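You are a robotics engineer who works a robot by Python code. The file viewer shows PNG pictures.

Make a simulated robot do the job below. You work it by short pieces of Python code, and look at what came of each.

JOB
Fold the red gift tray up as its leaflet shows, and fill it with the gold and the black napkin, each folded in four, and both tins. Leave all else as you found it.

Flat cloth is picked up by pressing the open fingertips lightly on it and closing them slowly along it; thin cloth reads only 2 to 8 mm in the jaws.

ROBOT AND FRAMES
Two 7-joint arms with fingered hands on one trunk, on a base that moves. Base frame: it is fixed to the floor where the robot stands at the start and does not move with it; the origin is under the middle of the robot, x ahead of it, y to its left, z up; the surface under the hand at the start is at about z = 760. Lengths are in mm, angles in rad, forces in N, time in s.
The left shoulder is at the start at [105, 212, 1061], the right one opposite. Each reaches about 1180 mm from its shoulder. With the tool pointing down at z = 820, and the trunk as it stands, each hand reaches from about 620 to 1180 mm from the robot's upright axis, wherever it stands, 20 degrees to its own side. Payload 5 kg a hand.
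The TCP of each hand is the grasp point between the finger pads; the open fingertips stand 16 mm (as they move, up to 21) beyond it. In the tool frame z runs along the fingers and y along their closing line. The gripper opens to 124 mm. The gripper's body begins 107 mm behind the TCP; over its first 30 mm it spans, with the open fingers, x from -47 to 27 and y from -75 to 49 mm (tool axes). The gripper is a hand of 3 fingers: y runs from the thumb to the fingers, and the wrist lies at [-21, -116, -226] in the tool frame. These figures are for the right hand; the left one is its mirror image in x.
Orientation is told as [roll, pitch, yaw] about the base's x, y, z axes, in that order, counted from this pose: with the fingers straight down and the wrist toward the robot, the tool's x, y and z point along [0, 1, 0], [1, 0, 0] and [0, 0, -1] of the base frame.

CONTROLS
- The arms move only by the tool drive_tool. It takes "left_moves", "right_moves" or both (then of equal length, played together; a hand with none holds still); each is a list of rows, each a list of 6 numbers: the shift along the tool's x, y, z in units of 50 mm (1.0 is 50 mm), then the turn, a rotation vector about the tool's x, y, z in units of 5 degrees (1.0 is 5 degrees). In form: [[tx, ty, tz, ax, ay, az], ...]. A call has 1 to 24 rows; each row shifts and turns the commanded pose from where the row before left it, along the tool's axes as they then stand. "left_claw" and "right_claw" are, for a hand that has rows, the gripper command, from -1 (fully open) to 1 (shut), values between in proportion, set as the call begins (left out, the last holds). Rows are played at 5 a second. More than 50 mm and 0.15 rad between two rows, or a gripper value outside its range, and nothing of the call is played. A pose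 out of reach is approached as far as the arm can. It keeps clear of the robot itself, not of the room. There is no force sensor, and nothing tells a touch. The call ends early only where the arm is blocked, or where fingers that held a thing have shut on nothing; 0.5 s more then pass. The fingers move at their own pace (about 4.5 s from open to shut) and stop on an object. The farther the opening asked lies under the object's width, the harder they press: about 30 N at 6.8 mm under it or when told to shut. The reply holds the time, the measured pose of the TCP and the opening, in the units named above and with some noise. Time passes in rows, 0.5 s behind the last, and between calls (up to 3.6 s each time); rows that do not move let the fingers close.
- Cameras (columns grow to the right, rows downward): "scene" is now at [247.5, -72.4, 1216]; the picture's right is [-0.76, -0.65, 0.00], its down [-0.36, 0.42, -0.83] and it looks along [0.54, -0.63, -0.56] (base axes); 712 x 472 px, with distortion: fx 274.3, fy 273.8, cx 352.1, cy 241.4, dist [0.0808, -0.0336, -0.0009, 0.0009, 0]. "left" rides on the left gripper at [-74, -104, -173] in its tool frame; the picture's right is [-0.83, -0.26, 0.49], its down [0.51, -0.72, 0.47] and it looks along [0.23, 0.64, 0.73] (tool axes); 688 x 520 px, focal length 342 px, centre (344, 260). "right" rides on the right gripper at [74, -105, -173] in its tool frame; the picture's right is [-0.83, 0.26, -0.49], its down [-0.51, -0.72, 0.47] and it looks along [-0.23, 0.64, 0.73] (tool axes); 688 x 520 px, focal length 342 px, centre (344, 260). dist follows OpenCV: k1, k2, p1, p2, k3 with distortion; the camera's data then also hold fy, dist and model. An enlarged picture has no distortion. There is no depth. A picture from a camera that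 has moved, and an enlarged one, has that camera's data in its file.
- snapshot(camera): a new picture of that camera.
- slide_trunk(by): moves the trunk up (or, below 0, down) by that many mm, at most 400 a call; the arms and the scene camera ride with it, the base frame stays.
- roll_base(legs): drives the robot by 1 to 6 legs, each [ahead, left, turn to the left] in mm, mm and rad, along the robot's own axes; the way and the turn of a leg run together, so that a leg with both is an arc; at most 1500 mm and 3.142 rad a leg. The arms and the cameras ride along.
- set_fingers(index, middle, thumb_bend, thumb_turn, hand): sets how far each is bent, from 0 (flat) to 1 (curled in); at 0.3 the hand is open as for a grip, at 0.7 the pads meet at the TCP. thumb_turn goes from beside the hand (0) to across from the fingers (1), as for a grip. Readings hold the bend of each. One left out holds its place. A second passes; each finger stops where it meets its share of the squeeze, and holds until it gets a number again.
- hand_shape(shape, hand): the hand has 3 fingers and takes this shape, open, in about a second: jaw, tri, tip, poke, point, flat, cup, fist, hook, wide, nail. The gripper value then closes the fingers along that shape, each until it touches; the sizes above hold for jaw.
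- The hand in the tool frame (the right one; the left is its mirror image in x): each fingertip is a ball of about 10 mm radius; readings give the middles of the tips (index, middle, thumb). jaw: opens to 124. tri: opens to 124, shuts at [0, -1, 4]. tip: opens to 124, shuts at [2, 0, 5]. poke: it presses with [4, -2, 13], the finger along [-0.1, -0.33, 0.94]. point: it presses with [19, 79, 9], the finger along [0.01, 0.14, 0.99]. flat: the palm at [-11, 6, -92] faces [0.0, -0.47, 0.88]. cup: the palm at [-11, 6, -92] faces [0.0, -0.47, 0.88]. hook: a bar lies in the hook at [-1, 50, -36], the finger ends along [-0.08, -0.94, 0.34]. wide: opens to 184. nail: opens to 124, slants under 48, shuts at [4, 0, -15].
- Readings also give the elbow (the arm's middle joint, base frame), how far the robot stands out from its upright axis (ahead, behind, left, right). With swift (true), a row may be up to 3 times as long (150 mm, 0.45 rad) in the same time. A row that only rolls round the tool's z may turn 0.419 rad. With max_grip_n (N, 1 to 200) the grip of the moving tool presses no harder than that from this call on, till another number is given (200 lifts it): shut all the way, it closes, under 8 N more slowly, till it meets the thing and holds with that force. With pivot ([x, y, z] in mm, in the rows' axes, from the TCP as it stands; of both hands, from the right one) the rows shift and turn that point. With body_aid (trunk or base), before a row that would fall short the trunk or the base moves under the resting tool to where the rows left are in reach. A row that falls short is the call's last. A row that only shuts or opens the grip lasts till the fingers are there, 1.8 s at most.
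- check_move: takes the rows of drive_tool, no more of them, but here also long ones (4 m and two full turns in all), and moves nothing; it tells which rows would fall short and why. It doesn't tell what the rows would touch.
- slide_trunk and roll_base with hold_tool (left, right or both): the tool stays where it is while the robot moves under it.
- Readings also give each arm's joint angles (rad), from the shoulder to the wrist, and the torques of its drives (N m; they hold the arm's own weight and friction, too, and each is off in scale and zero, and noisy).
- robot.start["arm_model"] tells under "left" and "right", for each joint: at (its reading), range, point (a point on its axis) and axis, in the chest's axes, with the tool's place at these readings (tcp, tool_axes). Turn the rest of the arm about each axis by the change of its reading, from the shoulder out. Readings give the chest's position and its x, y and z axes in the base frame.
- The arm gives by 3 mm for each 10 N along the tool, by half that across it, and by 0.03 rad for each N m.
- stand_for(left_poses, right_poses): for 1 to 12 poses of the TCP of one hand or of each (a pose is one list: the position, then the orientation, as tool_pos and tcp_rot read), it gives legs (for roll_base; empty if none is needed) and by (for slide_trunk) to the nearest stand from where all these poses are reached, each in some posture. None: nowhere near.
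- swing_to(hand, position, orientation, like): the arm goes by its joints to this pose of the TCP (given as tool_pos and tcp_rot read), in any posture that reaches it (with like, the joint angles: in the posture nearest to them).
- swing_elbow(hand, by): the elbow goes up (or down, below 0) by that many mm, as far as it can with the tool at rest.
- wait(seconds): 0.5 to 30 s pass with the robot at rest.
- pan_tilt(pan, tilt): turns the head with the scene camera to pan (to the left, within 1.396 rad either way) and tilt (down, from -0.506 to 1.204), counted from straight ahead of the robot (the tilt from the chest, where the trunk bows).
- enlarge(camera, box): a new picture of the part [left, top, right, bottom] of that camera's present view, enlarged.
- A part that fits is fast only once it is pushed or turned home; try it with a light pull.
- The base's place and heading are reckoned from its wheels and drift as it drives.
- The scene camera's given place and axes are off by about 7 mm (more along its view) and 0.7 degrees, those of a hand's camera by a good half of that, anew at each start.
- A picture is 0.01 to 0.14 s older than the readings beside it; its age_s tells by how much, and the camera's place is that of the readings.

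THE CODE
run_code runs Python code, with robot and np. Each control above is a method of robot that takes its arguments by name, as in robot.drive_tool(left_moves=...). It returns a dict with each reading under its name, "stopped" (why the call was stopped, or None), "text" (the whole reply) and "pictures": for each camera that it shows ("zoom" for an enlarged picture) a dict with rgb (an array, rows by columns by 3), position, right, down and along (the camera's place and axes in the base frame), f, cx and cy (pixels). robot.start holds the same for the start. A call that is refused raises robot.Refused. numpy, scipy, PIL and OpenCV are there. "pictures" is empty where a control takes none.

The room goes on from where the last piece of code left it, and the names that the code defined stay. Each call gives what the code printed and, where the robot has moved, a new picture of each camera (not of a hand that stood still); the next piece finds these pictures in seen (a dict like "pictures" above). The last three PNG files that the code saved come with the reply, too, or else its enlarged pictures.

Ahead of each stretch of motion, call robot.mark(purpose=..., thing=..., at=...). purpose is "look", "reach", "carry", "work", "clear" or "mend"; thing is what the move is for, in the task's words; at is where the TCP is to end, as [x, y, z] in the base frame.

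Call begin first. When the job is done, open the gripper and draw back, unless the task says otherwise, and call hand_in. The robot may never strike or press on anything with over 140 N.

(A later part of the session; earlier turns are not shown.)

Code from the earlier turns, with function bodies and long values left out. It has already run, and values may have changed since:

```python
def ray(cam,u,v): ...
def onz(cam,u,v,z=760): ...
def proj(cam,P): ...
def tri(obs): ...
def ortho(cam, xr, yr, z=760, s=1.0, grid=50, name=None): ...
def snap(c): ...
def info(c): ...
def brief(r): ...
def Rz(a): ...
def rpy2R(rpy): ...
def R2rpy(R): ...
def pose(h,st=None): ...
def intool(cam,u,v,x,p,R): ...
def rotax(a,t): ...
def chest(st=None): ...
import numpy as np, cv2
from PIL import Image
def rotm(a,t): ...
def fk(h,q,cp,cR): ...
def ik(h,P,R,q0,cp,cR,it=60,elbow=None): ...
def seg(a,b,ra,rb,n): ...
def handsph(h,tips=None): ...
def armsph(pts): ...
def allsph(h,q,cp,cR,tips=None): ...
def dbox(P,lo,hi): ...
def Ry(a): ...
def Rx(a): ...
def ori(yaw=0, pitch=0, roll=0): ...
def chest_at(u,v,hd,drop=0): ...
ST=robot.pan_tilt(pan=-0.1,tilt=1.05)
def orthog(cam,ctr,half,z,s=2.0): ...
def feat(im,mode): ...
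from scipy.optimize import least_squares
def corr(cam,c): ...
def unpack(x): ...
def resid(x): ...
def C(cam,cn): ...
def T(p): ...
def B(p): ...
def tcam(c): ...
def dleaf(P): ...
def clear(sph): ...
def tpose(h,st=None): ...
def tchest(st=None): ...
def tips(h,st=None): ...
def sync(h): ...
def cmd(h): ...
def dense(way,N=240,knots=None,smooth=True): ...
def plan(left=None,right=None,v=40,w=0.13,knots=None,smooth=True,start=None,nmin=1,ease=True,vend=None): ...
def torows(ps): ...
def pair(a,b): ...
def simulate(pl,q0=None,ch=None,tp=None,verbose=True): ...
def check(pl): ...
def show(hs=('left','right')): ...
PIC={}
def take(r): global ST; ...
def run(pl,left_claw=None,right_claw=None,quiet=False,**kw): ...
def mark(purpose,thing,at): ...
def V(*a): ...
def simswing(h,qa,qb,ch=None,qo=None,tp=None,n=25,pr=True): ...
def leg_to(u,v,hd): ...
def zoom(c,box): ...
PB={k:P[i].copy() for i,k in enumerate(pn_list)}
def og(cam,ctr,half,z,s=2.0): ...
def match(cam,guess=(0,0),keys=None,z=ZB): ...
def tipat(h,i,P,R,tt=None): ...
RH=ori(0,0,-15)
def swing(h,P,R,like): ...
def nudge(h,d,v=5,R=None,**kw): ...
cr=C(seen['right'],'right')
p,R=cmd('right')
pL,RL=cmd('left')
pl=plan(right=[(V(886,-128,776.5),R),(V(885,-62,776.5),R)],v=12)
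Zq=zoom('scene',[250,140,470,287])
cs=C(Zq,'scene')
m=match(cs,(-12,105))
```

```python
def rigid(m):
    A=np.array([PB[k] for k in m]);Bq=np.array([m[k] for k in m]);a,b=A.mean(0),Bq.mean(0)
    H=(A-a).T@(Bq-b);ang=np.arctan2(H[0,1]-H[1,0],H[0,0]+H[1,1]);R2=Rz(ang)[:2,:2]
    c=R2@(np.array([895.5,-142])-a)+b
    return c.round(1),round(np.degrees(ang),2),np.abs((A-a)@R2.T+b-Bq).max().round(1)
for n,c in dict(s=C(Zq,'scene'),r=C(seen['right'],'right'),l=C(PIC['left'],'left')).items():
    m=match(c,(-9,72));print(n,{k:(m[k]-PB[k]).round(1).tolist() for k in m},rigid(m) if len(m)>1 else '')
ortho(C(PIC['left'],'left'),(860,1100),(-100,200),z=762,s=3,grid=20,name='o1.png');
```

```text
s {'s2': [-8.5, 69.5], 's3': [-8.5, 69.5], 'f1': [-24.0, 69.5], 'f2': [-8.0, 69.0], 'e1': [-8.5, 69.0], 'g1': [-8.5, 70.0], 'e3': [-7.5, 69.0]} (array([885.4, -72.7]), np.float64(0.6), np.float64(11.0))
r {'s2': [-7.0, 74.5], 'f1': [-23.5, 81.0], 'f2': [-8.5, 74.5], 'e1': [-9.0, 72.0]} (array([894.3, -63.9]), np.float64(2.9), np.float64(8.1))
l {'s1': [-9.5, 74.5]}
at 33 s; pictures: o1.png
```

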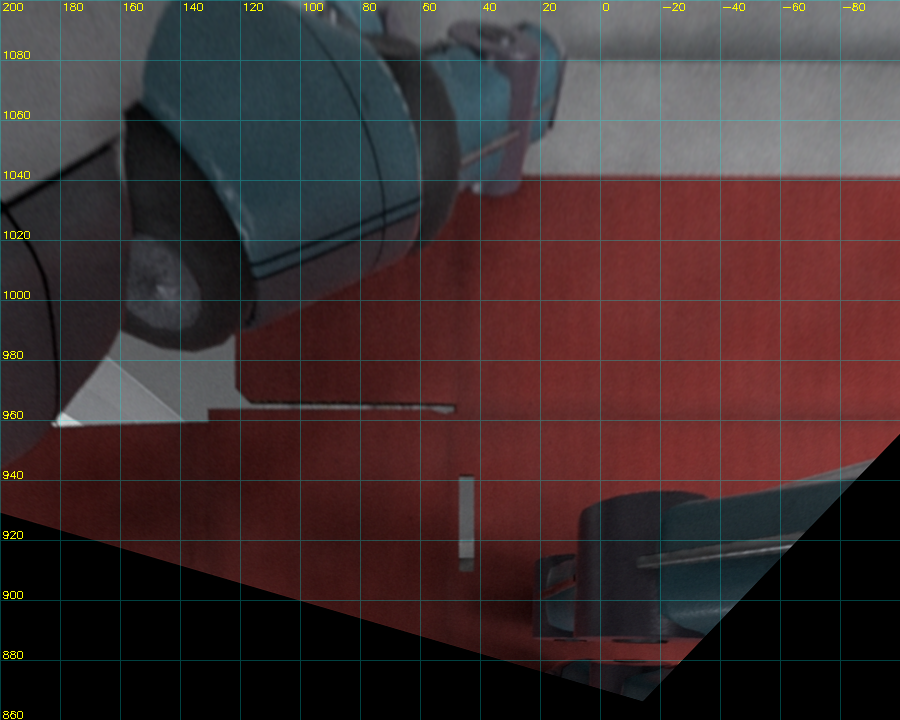

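```python
def arcW(th,r,v,uc=962.5,zc=763,sg=1,off=11.5):
    t=np.radians(th);return V(uc+sg*(r*np.cos(t)+off*np.sin(t)),v,zc+r*np.sin(t)-off*np.cos(t))
way=[tipat('left',0,(1028,47,741),RH)]+[tipat('left',0,arcW(t,r_,v_),RH) for t,r_,v_ in [(0,65,46),(15,64,45),(30,62,44),(45,60,43)]]
way2=[tipat('left',0,arcW(t,r_,v_),RH) for t,r_,v_ in [(60,59,43),(75,58,43),(90,58,43),(105,58,43),(120,58,43)]]
simulate(plan(left=way+way2,v=10))
mark('work','fold up the far long wall of the red gift tray',way2[-1][0])
pl=plan(left=way,v=9);run(pl);show(('right',))
Zq=zoom('scene',[250,130,430,250])
```

```text
sim left 18 rows {'leaf': 120, 'table': 8, 'wall': 42, 'err': 0, 'dq': 0} q [ 0.89  0.63 -1.15  1.66  0.44 -0.93  1.17] elbow [ 497.  458. 1068.]
between arms 20
left tcp [972.7  49.2 773.3] off cmd [ 0.8 -0.2 -1.4] [-0.2  0.5  0.1] w 39.8 hook bend [0.58, 0.52, 0.76, 0.14]
   tips [[1016.6, 42.6, 795.5], [1018.6, 67.4, 781.3], [1032.6, 3.0, 838.1]] tool [[-12.4, 43.7, -20.0], [15.3, 45.8, -12.9], [-61.8, 59.3, -50.9]]
   q [0.96, 0.53, -1.16, 1.41, 0.54, -0.83, 1.06] tq [43.6, -0.8, 19.5, 16.9, -0.4, 2.3, 0.0] elbow [ 533.  417. 1070.] {'leaf': 177, 'table': 29, 'wall': 55}
t 35.2 between arms 56 stopped None
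right tcp [885.6 -61.4 780.7] off cmd [0.6 0.6 4.2] [ 0.1 -0.2 -0.1] w 114.0 jaw bend [0.3, 0.3, 0.37, 0.97]
   tips [[876.4, 9.3, 778.7], [900.6, 10.2, 777.3], [884.5, -131.1, 777.5]] tool [[9.3, 70.6, 3.6], [-14.9, 71.5, 5.1], [1.0, -69.8, 1.6]]
   q [1.54, 0.51, -2.05, 1.29, 2.37, -0.59, -1.36] tq [35.6, 2.3, 12.8, -5.4, 0.2, 0.4, 0.6] elbow [ 638. -426. 1259.] {'leaf': 67, 'table': 6, 'wall': 132}
t 35.2 between arms 56 stopped None
at 35 s; pictures: scene, left, 069_zoom.png
```

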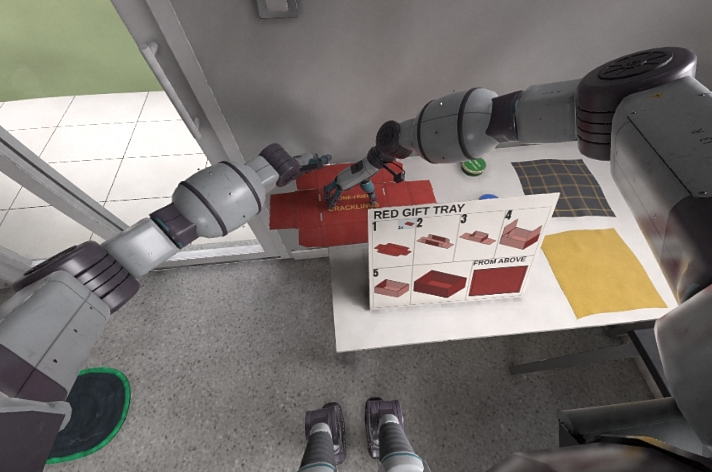

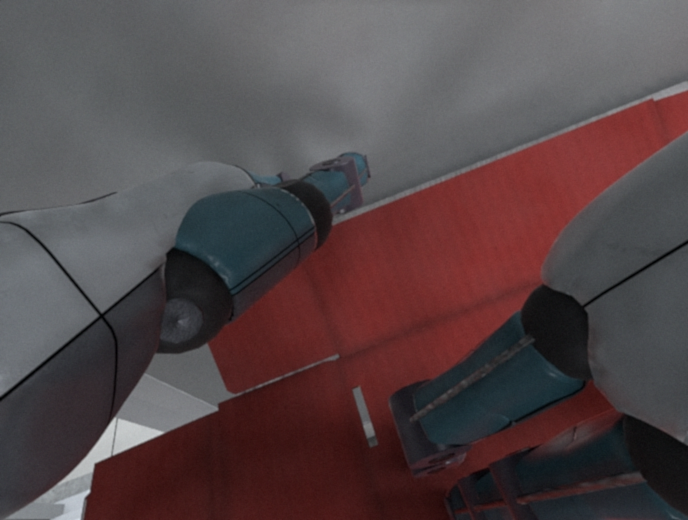

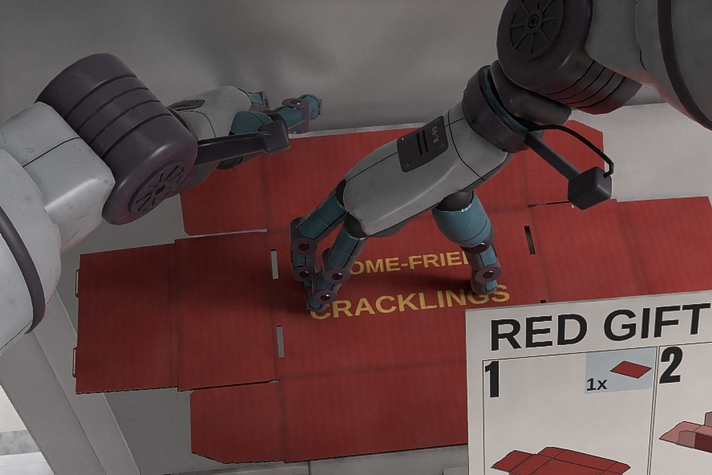

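```python
src3=r'''
def boxpolys(s):
    # s: u,v,z,yaw,tilt(about u, far end up),lean(about v), W+ (wall side), W- , ears E[(s,e)], ends O/S/I per end e (+1 near/left, -1 far/right); degrees
    g=lambda k:np.radians(s.get(k,0))
    Rb=Rz(g('yaw'))@Rx(-g('tilt'))@Ry(g('lean'));c=V(s['u'],s['v'],s.get('z',762));U,A,Z=Rb[:,0],Rb[:,1],Rb[:,2]
    out={}
    out['floor']=[c+U*b+A*a for a,b in [(-117,-76.5),(-117,76.5),(117,76.5),(117,-76.5)]]
    for e in (1,-1):
        for sg in (1,-1): out[f'slot{sg:+d}{e:+d}']=[c+U*sg*b+A*e*a for a,b in [(109.8,25),(114.5,25),(114.5,56),(109.8,56)]]
    for sg in (1,-1):
        t=g(f'W{sg:+d}');d=sg*U*np.cos(t)+Z*np.sin(t);n=-sg*U*np.sin(t)+Z*np.cos(t);o=c+sg*U*76.5
        out[f'W{sg:+d}']=[o+A*a+d*r for a,r in [(-115.5,0),(-115.5,78),(115.5,78),(115.5,0)]]
        for e in (1,-1):
            t2=g(f'E{sg:+d}{e:+d}');de=e*A*np.cos(t2)+n*np.sin(t2)
            out[f'E{sg:+d}{e:+d}']=[o+e*A*114.5+de*x+d*r for x,r in [(0,3),(70,3),(73,6),(73,61.5),(48,73.5),(0,76)]]
    for e in (1,-1):
        o=c+e*A*117;t=0
        for nm,L,w0,w1 in (('O',80,78.5,78.5),('S',6,74.5,74.5),('I',76,74.5,71)):
            t+=g(f'{nm}{e:+d}');d=e*A*np.cos(t)+Z*np.sin(t)
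            out[f'{nm}{e:+d}']=[o-U*w0,o+d*L-U*w1,o+d*L+U*w1,o+U*w0];o=o+d*L
        for sg in (1,-1): out[f'T{sg:+d}{e:+d}']=[o+U*sg*25,o+U*sg*27+d*3.5,o+U*sg*54+d*3.5,o+U*sg*56]
    return {k:np.array(v) for k,v in out.items()}
def overlay(cam,s,name,extra=None,sc=1.5,skip=()):
    im=cv2.resize(np.ascontiguousarray(cam['rgb']),None,fx=sc,fy=sc,interpolation=cv2.INTER_CUBIC)
    im=np.clip(255*(im/255.)**0.75,0,255).astype(np.uint8)
    if s is not None:
      for k,pg in boxpolys(s).items():
        if k in skip: continue
        for a,b in zip(pg,np.roll(pg,-1,0)):
            uv=proj(cam,a+np.linspace(0,1,6)[:,None]*(b-a))
            if np.isnan(uv).any() or np.abs(uv).max()>5000: continue
            cv2.polylines(im,[(((uv+0.5)*sc-0.5)*16).round().astype(np.int32)],False,(0,255,0) if k[0] in 'OSIT' else (0,255,255),1,cv2.LINE_AA,4)
    for p in (extra if extra is not None else []):
        uv=proj(cam,p)[0]
        if not np.isnan(uv).any(): cv2.circle(im,tuple(((uv+0.5)*sc-0.5).round().astype(int).tolist()),3,(255,255,0),-1)
    Image.fromarray(im).save(name)
def fitbox(s,free,obs,prior=None):
    # obs: (cam,panel,corner,(u,v)) or (cam,panel,(i,j),(u,v)) for a point on an edge
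    def res(x):
        ss=dict(s);ss.update(dict(zip(free,x)));pg=boxpolys(ss);o=[]
        for cam,k,i,uv in obs:
            if isinstance(i,tuple):
                org,d=ray(cam,*uv);a,b=pg[k][i[0]],pg[k][i[1]];n=np.cross(d,b-a);o.append((a-org)@n/np.linalg.norm(n))
            else:
                p=pg[k][i];o+=list((proj(cam,p)[0]-uv)/cam['f']*np.linalg.norm(p-cam['position']))
        o+=[(x[i]-s.get(k,0))/(prior or {}).get(k,100) for i,k in enumerate(free)]
        return o
    so=least_squares(res,[s.get(k,0) for k in free]);ss=dict(s);ss.update({k:round(float(v),1) for k,v in zip(free,so.x)})
    print({k:ss[k] for k in free},'res',np.round(so.fun[:-len(free)],1).tolist());return ss
'''
exec(src3)
BX={'u':887,'v':-72,'z':762,'yaw':0.2,'W+1':40}
cs=C(Zq,'scene');cl=C(seen['left'],'left')
BX=fitbox(BX,['u','v','yaw','W+1','lean','tilt','z'],[(cs,'I+1',1,(76,392)),(cs,'I+1',2,(78,254)),(cs,'O+1',1,(175,388)),(cs,'E-1+1',3,(191,443)),(cs,'E+1-1',3,(604,135)),(cs,'W+1',(1,2),(370,131)),(cs,'slot+1-1',2,(526,226)),(cs,'slot-1+1',2,(278,357))],prior={'z':2})
overlay(cs,BX,'a.png');overlay(cl,BX,'b.png',tips('left'))
```

```text
{'u': 888.5, 'v': -71.2, 'yaw': 1.2, 'W+1': 57.5, 'lean': 1.6, 'tilt': -0.9, 'z': 761.8} res [-1.7, -2.3, 0.3, 0.3, 1.7, -1.1, -0.0, 4.4, -0.7, -1.5, -2.1, 0.5, 0.7, -0.3, -2.5]
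at 35 s; pictures: a.png, b.png
```

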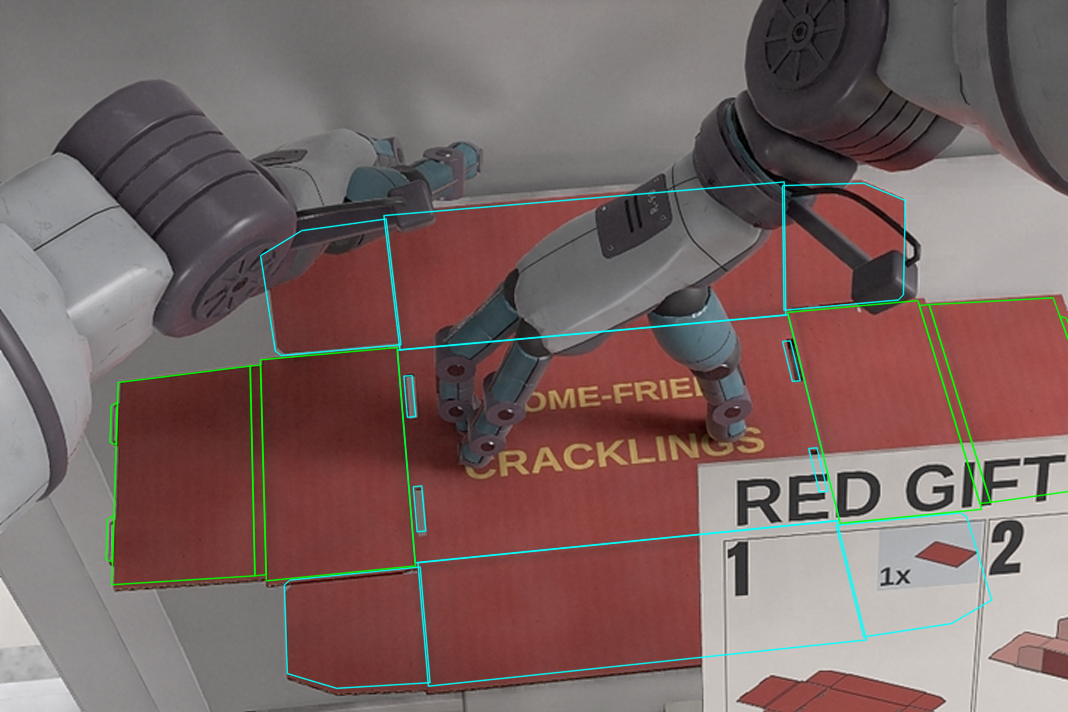

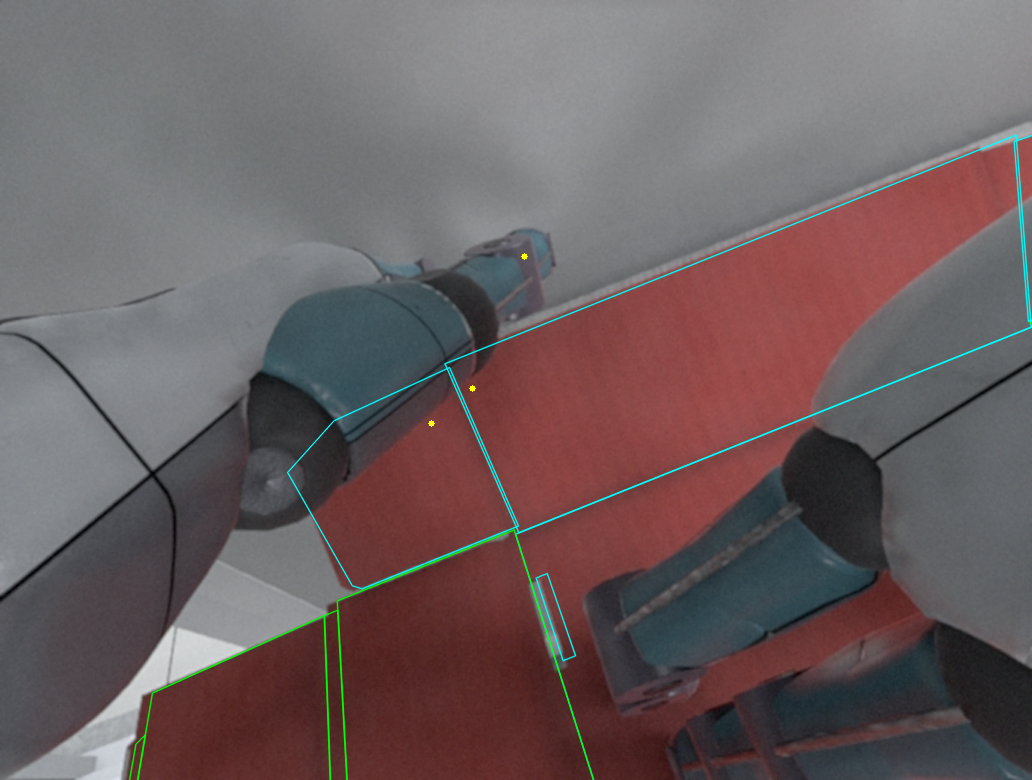

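```python
pl=plan(left=way2,v=11);run(pl);show(('right',))
Zq=zoom('scene',[250,130,430,250]);PIC['right']=snap('right');Image.fromarray(PIC['right']['rgb']).save('r.png')
BX.update({'u':887,'v':-72,'z':762,'yaw':0.2,'lean':0,'tilt':0,'W+1':120})
overlay(C(Zq,'scene'),BX,'a.png')
```

```text
left tcp [904.1  47.2 798.4] off cmd [ 1.9 -2.3  2.1] [-0.3  0.  -0.2] w 39.8 hook bend [0.59, 0.52, 0.76, 0.14]
   tips [[946.0, 42.3, 820.8], [950.0, 65.2, 806.8], [963.2, 0.8, 863.8]] tool [[-10.5, 41.9, -20.3], [15.3, 45.8, -12.9], [-61.8, 59.3, -50.9]]
   q [0.89, 0.62, -1.15, 1.66, 0.45, -0.93, 1.16] tq [34.2, 4.4, 17.5, 13.9, -0.6, 0.8, -0.1] elbow [ 499.  457. 1068.] {'leaf': 120, 'table': 50, 'wall': 126}
t 39.4 between arms 30 stopped None
right tcp [884.9 -60.6 780.6] off cmd [-0.1  1.4  4.1] [ 0.1 -0.1  0. ] w 112.8 jaw bend [0.3, 0.3, 0.38, 0.97]
   tips [[875.5, 10.1, 778.6], [900.5, 10.8, 777.4], [884.6, -130.1, 776.8]] tool [[9.3, 70.6, 3.6], [-15.7, 71.3, 4.9], [0.3, -69.6, 2.2]]
   q [1.53, 0.51, -2.05, 1.29, 2.37, -0.6, -1.36] tq [37.1, 3.8, 10.6, -5.6, 0.2, 0.4, 0.6] elbow [ 638. -425. 1258.] {'leaf': 66, 'table': 5, 'wall': 133}
t 39.4 between arms 30 stopped None
at 40 s; pictures: scene, left, r.png, a.png
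```

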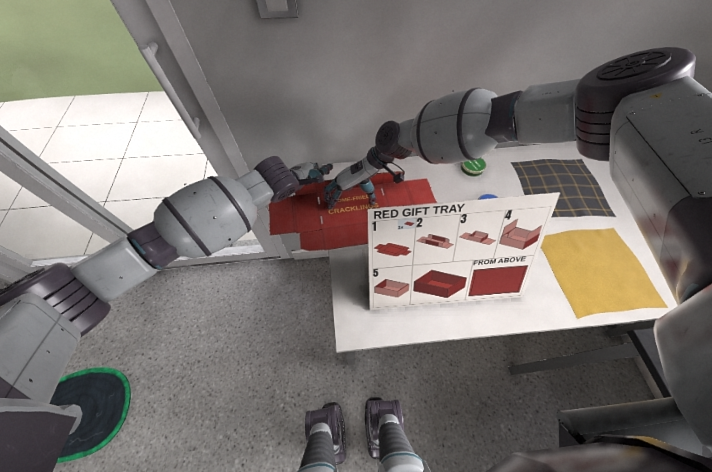

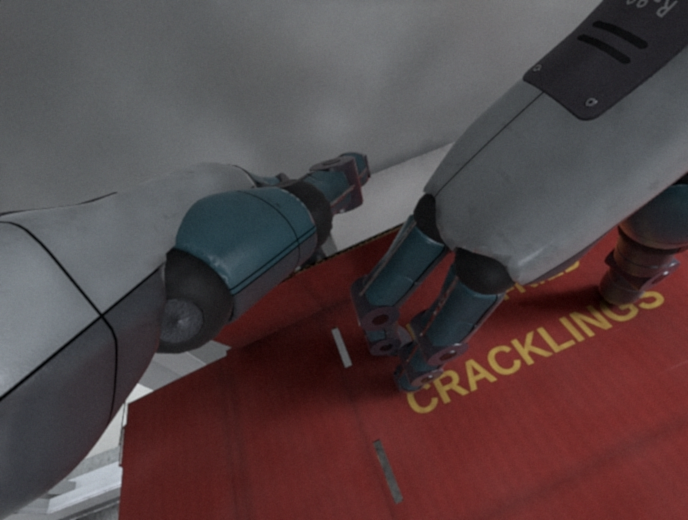

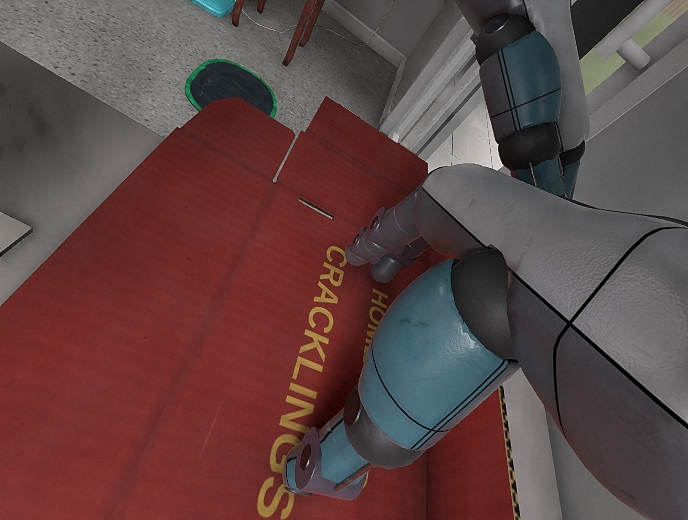

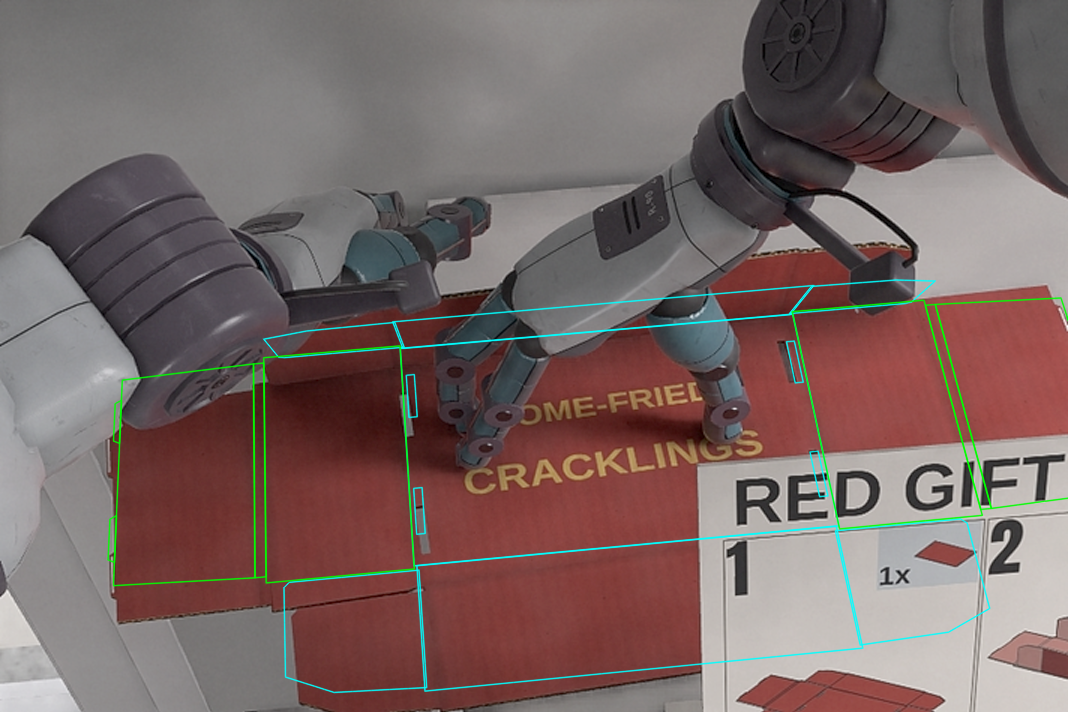

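```python
cs=C(Zq,'scene');cl=C(seen['left'],'left');cr=C(PIC['right'],'right')
def o15(u,v): return ((u+0.5)/1.5-0.5,(v+0.5)/1.5-0.5)
BX=fitbox(BX,['u','v','yaw','W+1'],[(cs,'I+1',1,o15(118,620)),(cs,'O+1',1,o15(272,609)),(cs,'E-1+1',3,o15(299,683)),(cs,'I-1',2,o15(1046,286)),(cs,'W+1',(1,2),o15(470,293)),(cs,'W+1',(1,2),o15(780,254)),(cs,'slot+1-1',2,o15(786,340)),(cs,'slot-1+1',2,o15(421,553))])
overlay(cs,BX,'a.png');overlay(cl,BX,'b.png',tips('left'));overlay(cr,BX,'c.png',tips('right'))
```

```text
{'u': 882.8, 'v': -70.8, 'yaw': 3.3, 'W+1': 106.6} res [-0.3, -2.9, 0.1, -2.2, -0.5, 8.4, 0.8, -0.8, -0.1, 0.1, -0.0, -0.8, -0.1, -2.2]
at 40 s; pictures: a.png, b.png, c.png
```

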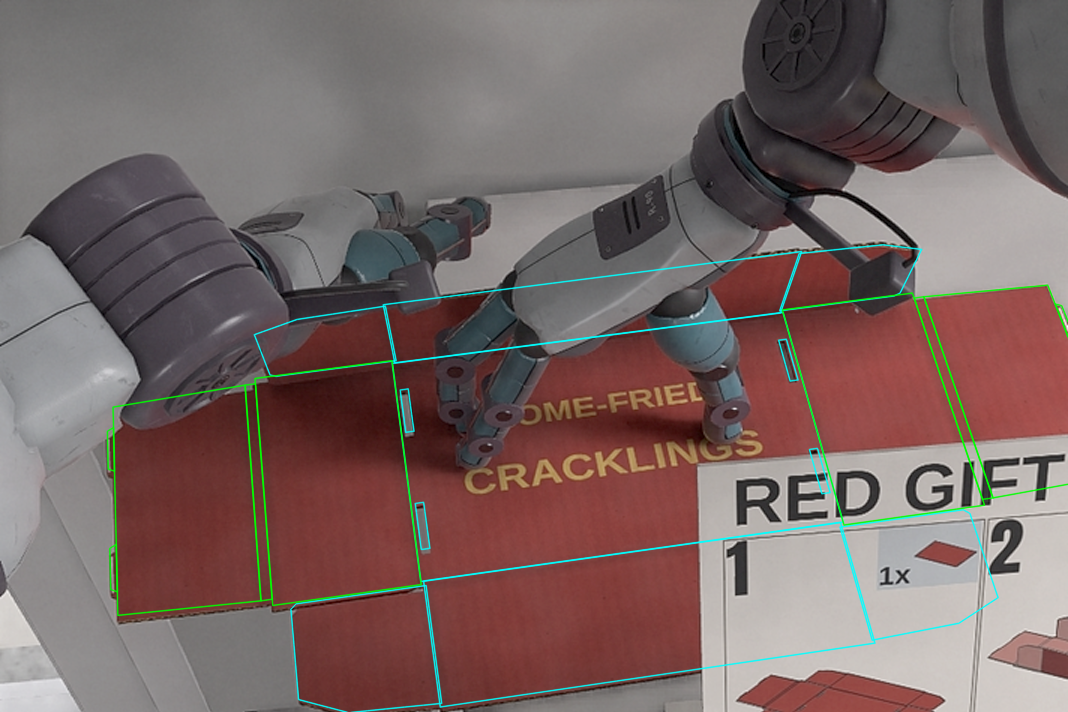

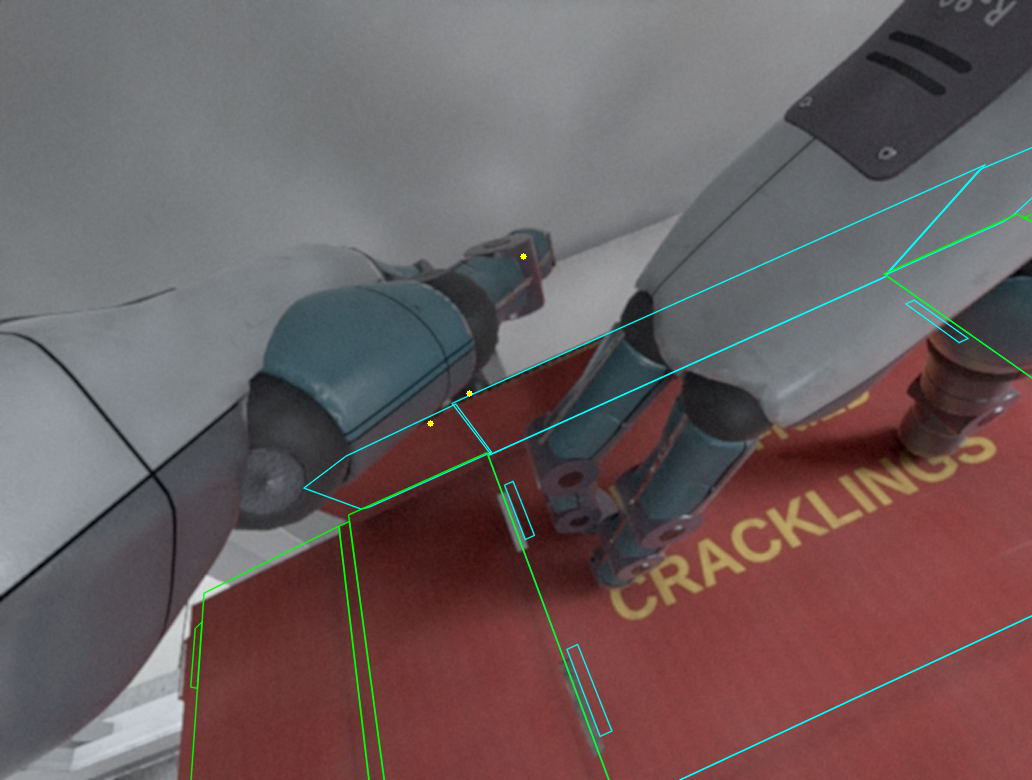

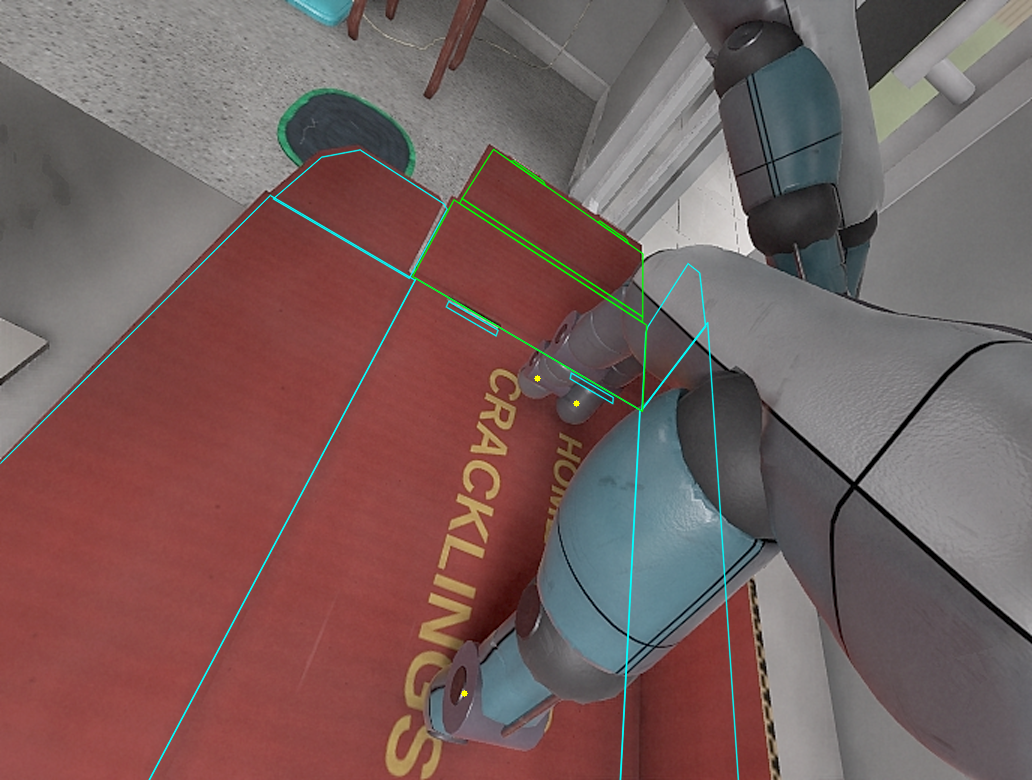

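```python
mark('work','fold up the far long wall of the red gift tray',tipat('left',0,arcW(68,60,43,uc=953),RH)[0])
pl=plan(left=[tipat('left',0,arcW(t,59,43,uc=953),RH) for t in (92,80,66)],v=11);run(pl);show(('right',))
Zq=zoom('scene',[250,130,430,250]);PIC['right']=snap('right')
BX['W+1']=80
overlay(C(Zq,'scene'),BX,'a.png');overlay(C(PIC['right'],'right'),BX,'c.png',tips('right'))
```

```text
left tcp [946.3  46.6 789.6] off cmd [ 0.7 -1.3 -0.3] [-0.1  0.2 -0.2] w 39.8 hook bend [0.59, 0.52, 0.76, 0.14]
   tips [[988.8, 40.2, 812.0], [992.1, 64.6, 797.9], [1005.6, 0.1, 854.7]] tool [[-11.9, 42.5, -20.1], [15.3, 45.8, -12.9], [-61.8, 59.3, -50.9]]
   q [0.93, 0.56, -1.14, 1.52, 0.5, -0.89, 1.09] tq [39.3, 2.8, 19.1, 14.7, -1.0, 1.3, 0.1] elbow [ 520.  433. 1069.] {'leaf': 153, 'table': 43, 'wall': 84}
t 41.1 between arms 51 stopped None
right tcp [885.1 -61.5 780.1] off cmd [0.1 0.5 3.6] [-0.1 -0.1 -0.2] w 111.8 jaw bend [0.3, 0.3, 0.38, 0.97]
   tips [[876.0, 9.2, 777.8], [900.5, 10.5, 776.4], [883.7, -129.6, 777.5]] tool [[9.3, 70.6, 3.6], [-15.2, 72.0, 5.1], [1.1, -68.2, 1.3]]
   q [1.54, 0.51, -2.06, 1.29, 2.37, -0.59, -1.35] tq [37.7, 2.5, 12.5, -5.8, 0.3, 0.3, 0.5] elbow [ 638. -424. 1259.] {'leaf': 67, 'table': 5, 'wall': 133}
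t 41.1 between arms 51 stopped None
at 41 s; pictures: scene, left, a.png, c.png
```

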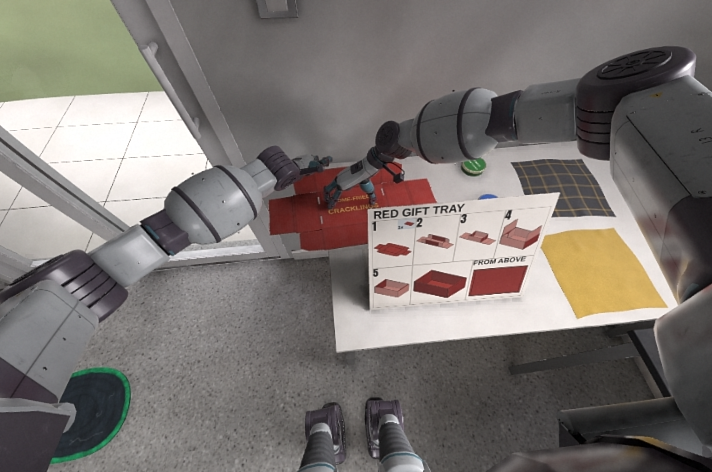

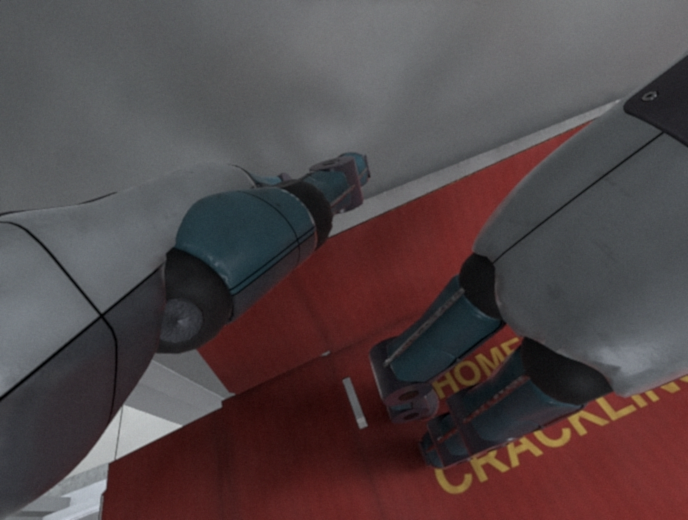

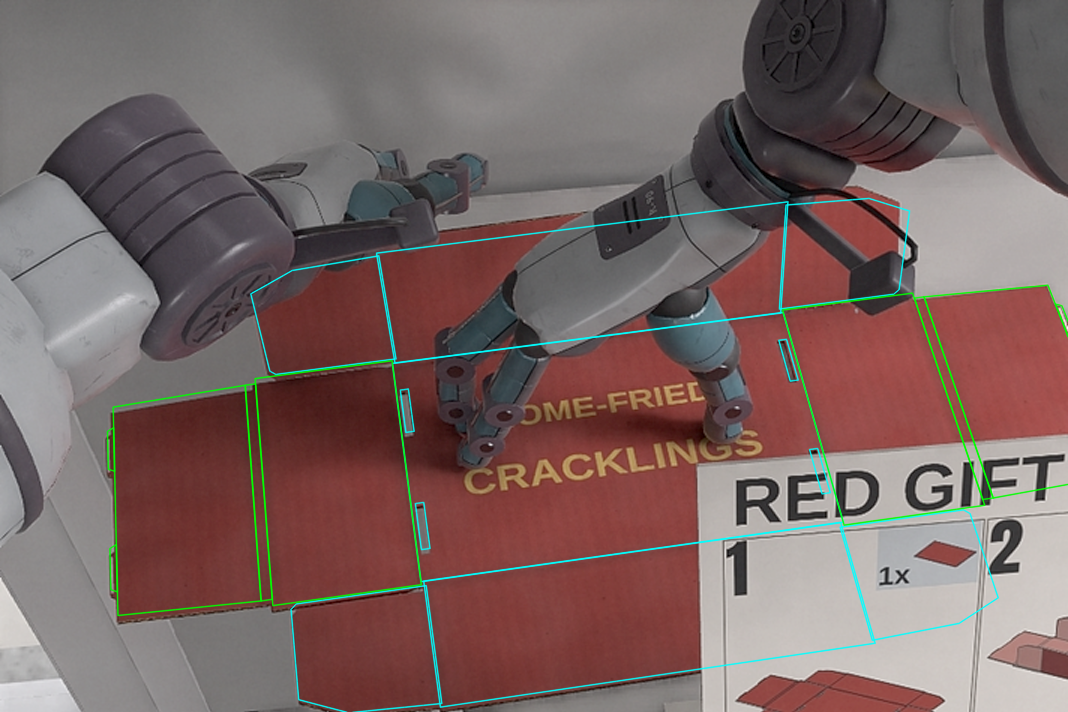

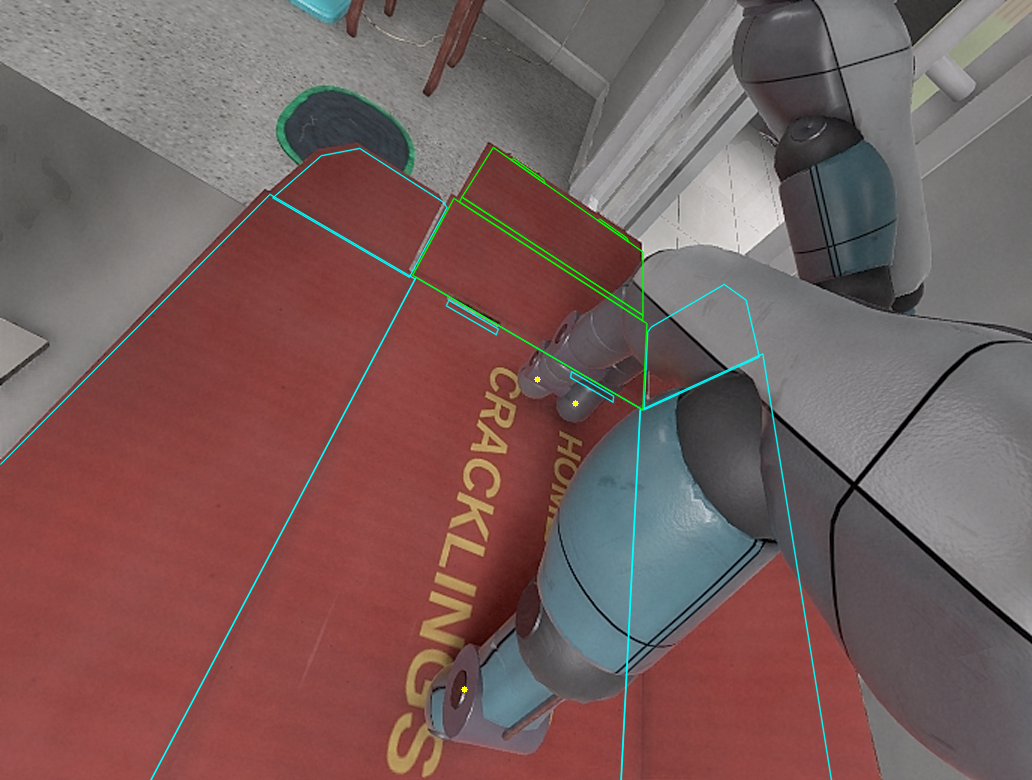

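```python
cs=C(Zq,'scene');cr=C(PIC['right'],'right')
fitbox(BX,['W+1'],[(cs,'W+1',(1,2),o15(560,216)),(cs,'E+1-1',4,o15(858,188))]);fitbox(BX,['W+1'],[(cr,'W+1',(1,2),o15(868,720))])
pl=plan(left=[tipat('left',0,arcW(t,59,43,uc=953),RH) for t in (56,46)],v=11);run(pl)
Zq=zoom('scene',[250,130,430,250]);PIC['right']=snap('right')
BX['W+1']=60
overlay(C(Zq,'scene'),BX,'a.png');overlay(C(PIC['right'],'right'),BX,'c.png',tips('right'))
```

```text
{'W+1': 69.2} res [0.2, 2.3, -1.3]
{'W+1': 59.6} res [-7.5]
left tcp [959.6  48.8 774.6] off cmd [-0.2 -0.5 -0.4] [-0.1  0.1 -0.1] w 39.8 hook bend [0.59, 0.52, 0.76, 0.14]
   tips [[1001.4, 42.9, 796.4], [1005.4, 66.9, 783.0], [1018.9, 2.3, 839.7]] tool [[-11.3, 41.8, -19.6], [15.3, 45.8, -12.9], [-61.8, 59.3, -50.9]]
   q [0.94, 0.55, -1.16, 1.45, 0.51, -0.84, 1.08] tq [40.4, 2.4, 19.5, 14.0, -1.0, 1.5, 0.1] elbow [ 527.  424. 1069.] {'leaf': 164, 'table': 30, 'wall': 70}
t 44.3 between arms 59 stopped None
at 44 s; pictures: scene, left, a.png, c.png
```

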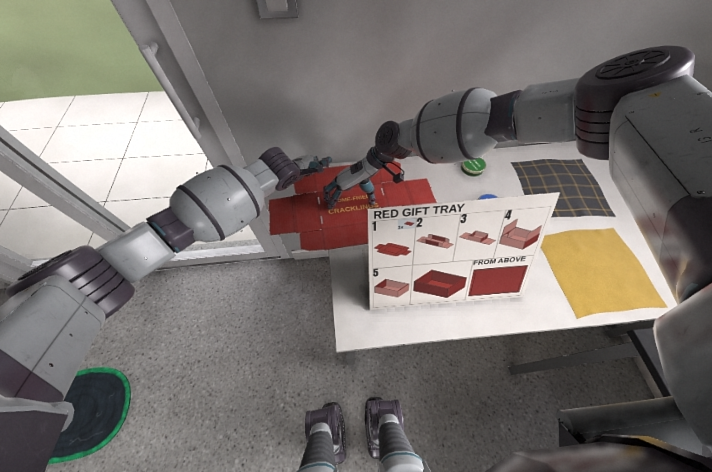

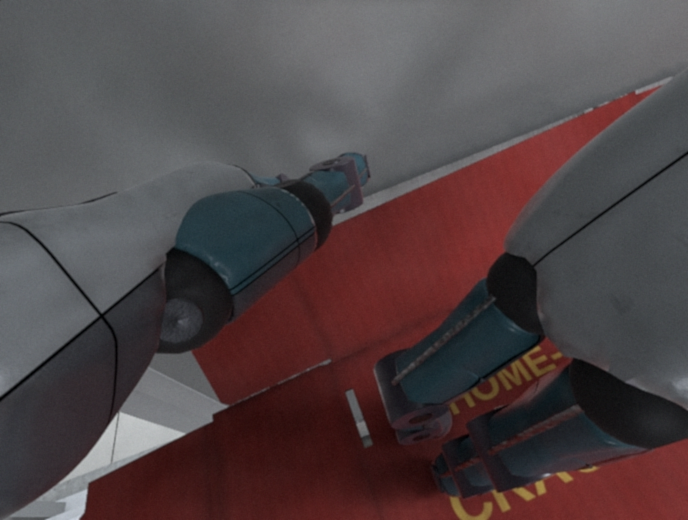

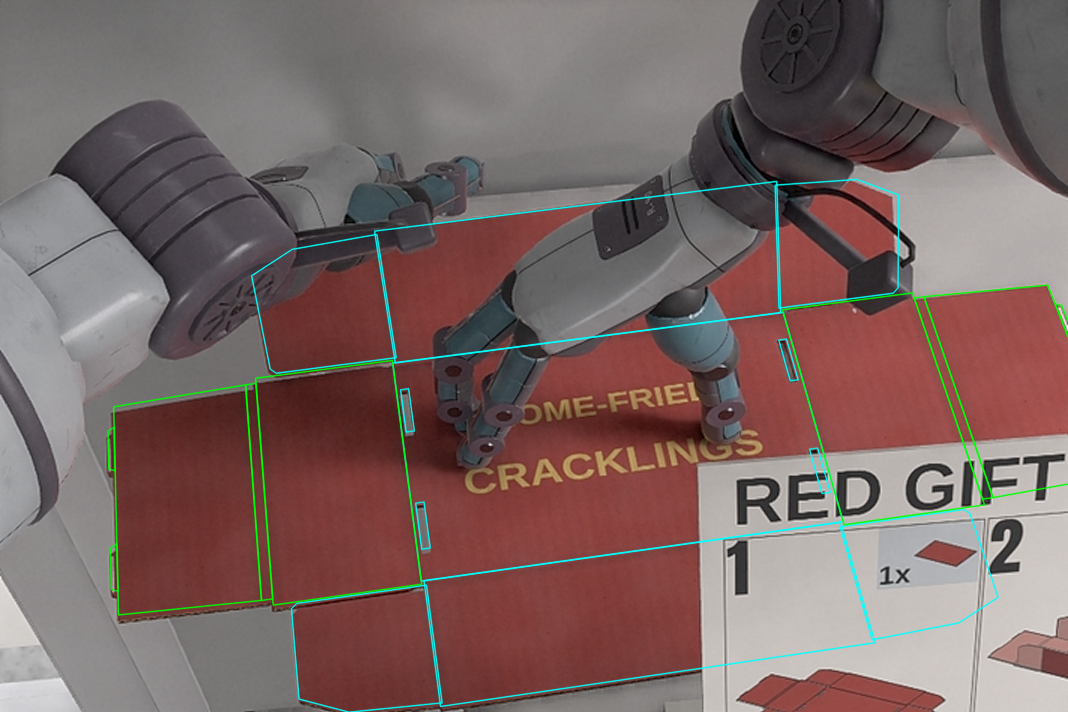

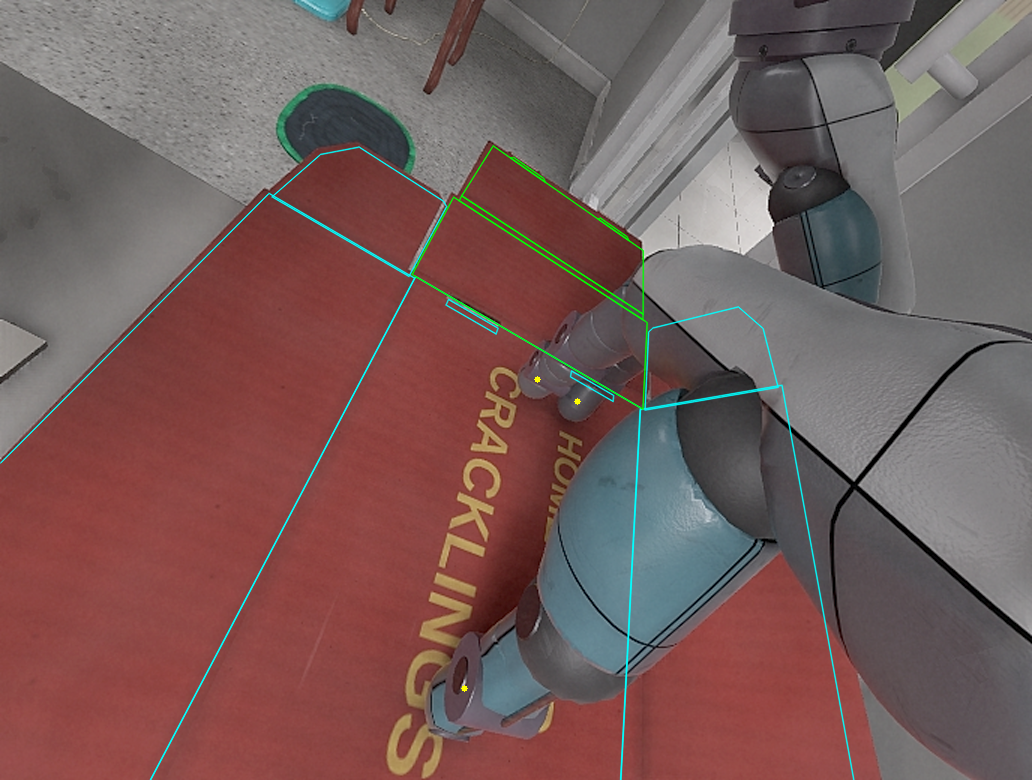

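```python
HOFF={'left':V(-1,4,0),'right':V(0,4,0)}
def bp(a,b,z,h=None,s=None):
    s=s or BX;Rb=Rz(np.radians(s['yaw']));return V(s['u'],s['v'],762)+Rb@V(b,a,z)+(HOFF[h] if h else 0)
def bdir(a,b,z,s=None): return Rz(np.radians((s or BX)['yaw']))@V(b,a,z)
def wallpose(h,sg,th,r,a,R,idx=(0,1),off=11.5,tt=None):
    t=np.radians(th);d=bdir(0,sg*np.cos(t),np.sin(t));n=bdir(0,sg*np.sin(t),-np.cos(t))
    tt=np.array(tt if tt is not None else ST[h+'_fingertips'],float)@R.T
    P=bp(a,sg*76.5,1,h)+d*r-tt[idx[0]]
    P=P+n*(off-min((tt[i]-tt[idx[0]])@n for i in idx));return (P,R)
yw=BX['yaw']
RR=ori(90+yw,0.2);pR=bp(-12,-27,0,'right');pR[2]=773.5
p,R=cmd('right')
plR=plan(right=[(p+V(-4,-2,11),R),(pR+V(4,2,14),RR),(pR,RR)],v=14);q=simulate(plR)
RH=ori(yw,0,-15)
way=[wallpose('left',1,t,r_,a_,RH) for t,r_,a_ in [(62,61,96),(75,62,90),(90,63,88),(105,63,88),(120,62,88),(133,61,88),(145,60,88)]]
plL=plan(left=way,v=13);simulate(plL,q);print(way[-1][0])
```

```text
sim right 6 rows {'leaf': 54, 'table': -1, 'wall': 133, 'err': 0, 'dq': 0} q [ 1.54  0.55 -2.08  1.36  2.34 -0.6  -1.38] elbow [ 629. -442. 1263.]
between arms 55
sim left 10 rows {'leaf': 80, 'table': 30, 'wall': 70, 'err': 0, 'dq': 1} q [ 0.84  0.6  -1.14  1.72  0.34 -1.02  1.28] elbow [ 486.  449. 1051.]
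between arms 30
[873.50931842  26.71993674 792.06085291]
at 44 s; pictures: none, as the robot has not moved
```

```python
mark('work','hold the floor of the red gift tray',pR);run(plR)
mark('work','fold up the far long wall of the red gift tray',way[-1][0]);run(plL);show(('right',))
Zq=zoom('scene',[250,130,430,250]);PIC['right']=snap('right')
BX['W+1']=145
overlay(C(Zq,'scene'),BX,'a.png');overlay(C(PIC['right'],'right'),BX,'c.png',tips('right'))
```

```text
right tcp [857.5 -79.9 779.1] off cmd [0.9 0.4 5.6] [ 1.  -0.6 -0.3] w 121.6 jaw bend [0.3, 0.3, 0.22, 0.97]
   tips [[844.5, -9.8, 776.9], [869.3, -6.8, 777.1], [861.2, -152.9, 775.8]] tool [[9.3, 70.6, 3.6], [-15.6, 72.3, 3.7], [0.1, -73.1, 1.8]]
   q [1.54, 0.56, -2.07, 1.37, 2.35, -0.59, -1.4] tq [31.7, 2.6, 9.0, -2.8, -0.0, -0.5, 0.8] elbow [ 627. -448. 1263.] {'leaf': 54, 'table': 6, 'wall': 156}
t 46.1 between arms 66 stopped None
left tcp [875.8  26.6 794. ] off cmd [ 2.3 -0.1  1.9] [-0.2 -0.4 -0.1] w 39.8 hook bend [0.6, 0.5, 0.76, 0.14]
   tips [[916.6, 23.0, 817.0], [923.8, 46.9, 801.7], [937.1, -16.3, 859.7]] tool [[-11.6, 40.7, -20.4], [15.0, 49.1, -11.7], [-61.8, 59.3, -50.9]]
   q [0.84, 0.6, -1.14, 1.72, 0.34, -1.01, 1.28] tq [29.2, 1.5, 13.9, 15.2, 0.3, 0.8, 0.1] elbow [ 487.  449. 1051.] {'leaf': 81, 'table': 36, 'wall': 152}
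t 48.6 between arms 29 stopped None
right tcp [857.  -79.1 779.3] off cmd [0.4 1.2 5.8] [ 1.  -0.3  0.1] w 122.6 jaw bend [0.3, 0.3, 0.31, 0.97]
   tips [[843.5, -9.1, 777.1], [867.2, -7.3, 776.7], [860.9, -150.3, 776.1]] tool [[9.3, 70.6, 3.6], [-14.4, 71.0, 4.2], [0.3, -71.3, 1.7]]
   q [1.54, 0.56, -2.06, 1.36, 2.35, -0.6, -1.4] tq [31.2, 2.5, 9.9, -4.0, -0.0, -0.4, 0.8] elbow [ 626. -447. 1263.] {'leaf': 55, 'table': 5, 'wall': 154}
t 48.6 between arms 29 stopped None
at 49 s; pictures: scene, right, left, a.png, c.png
```

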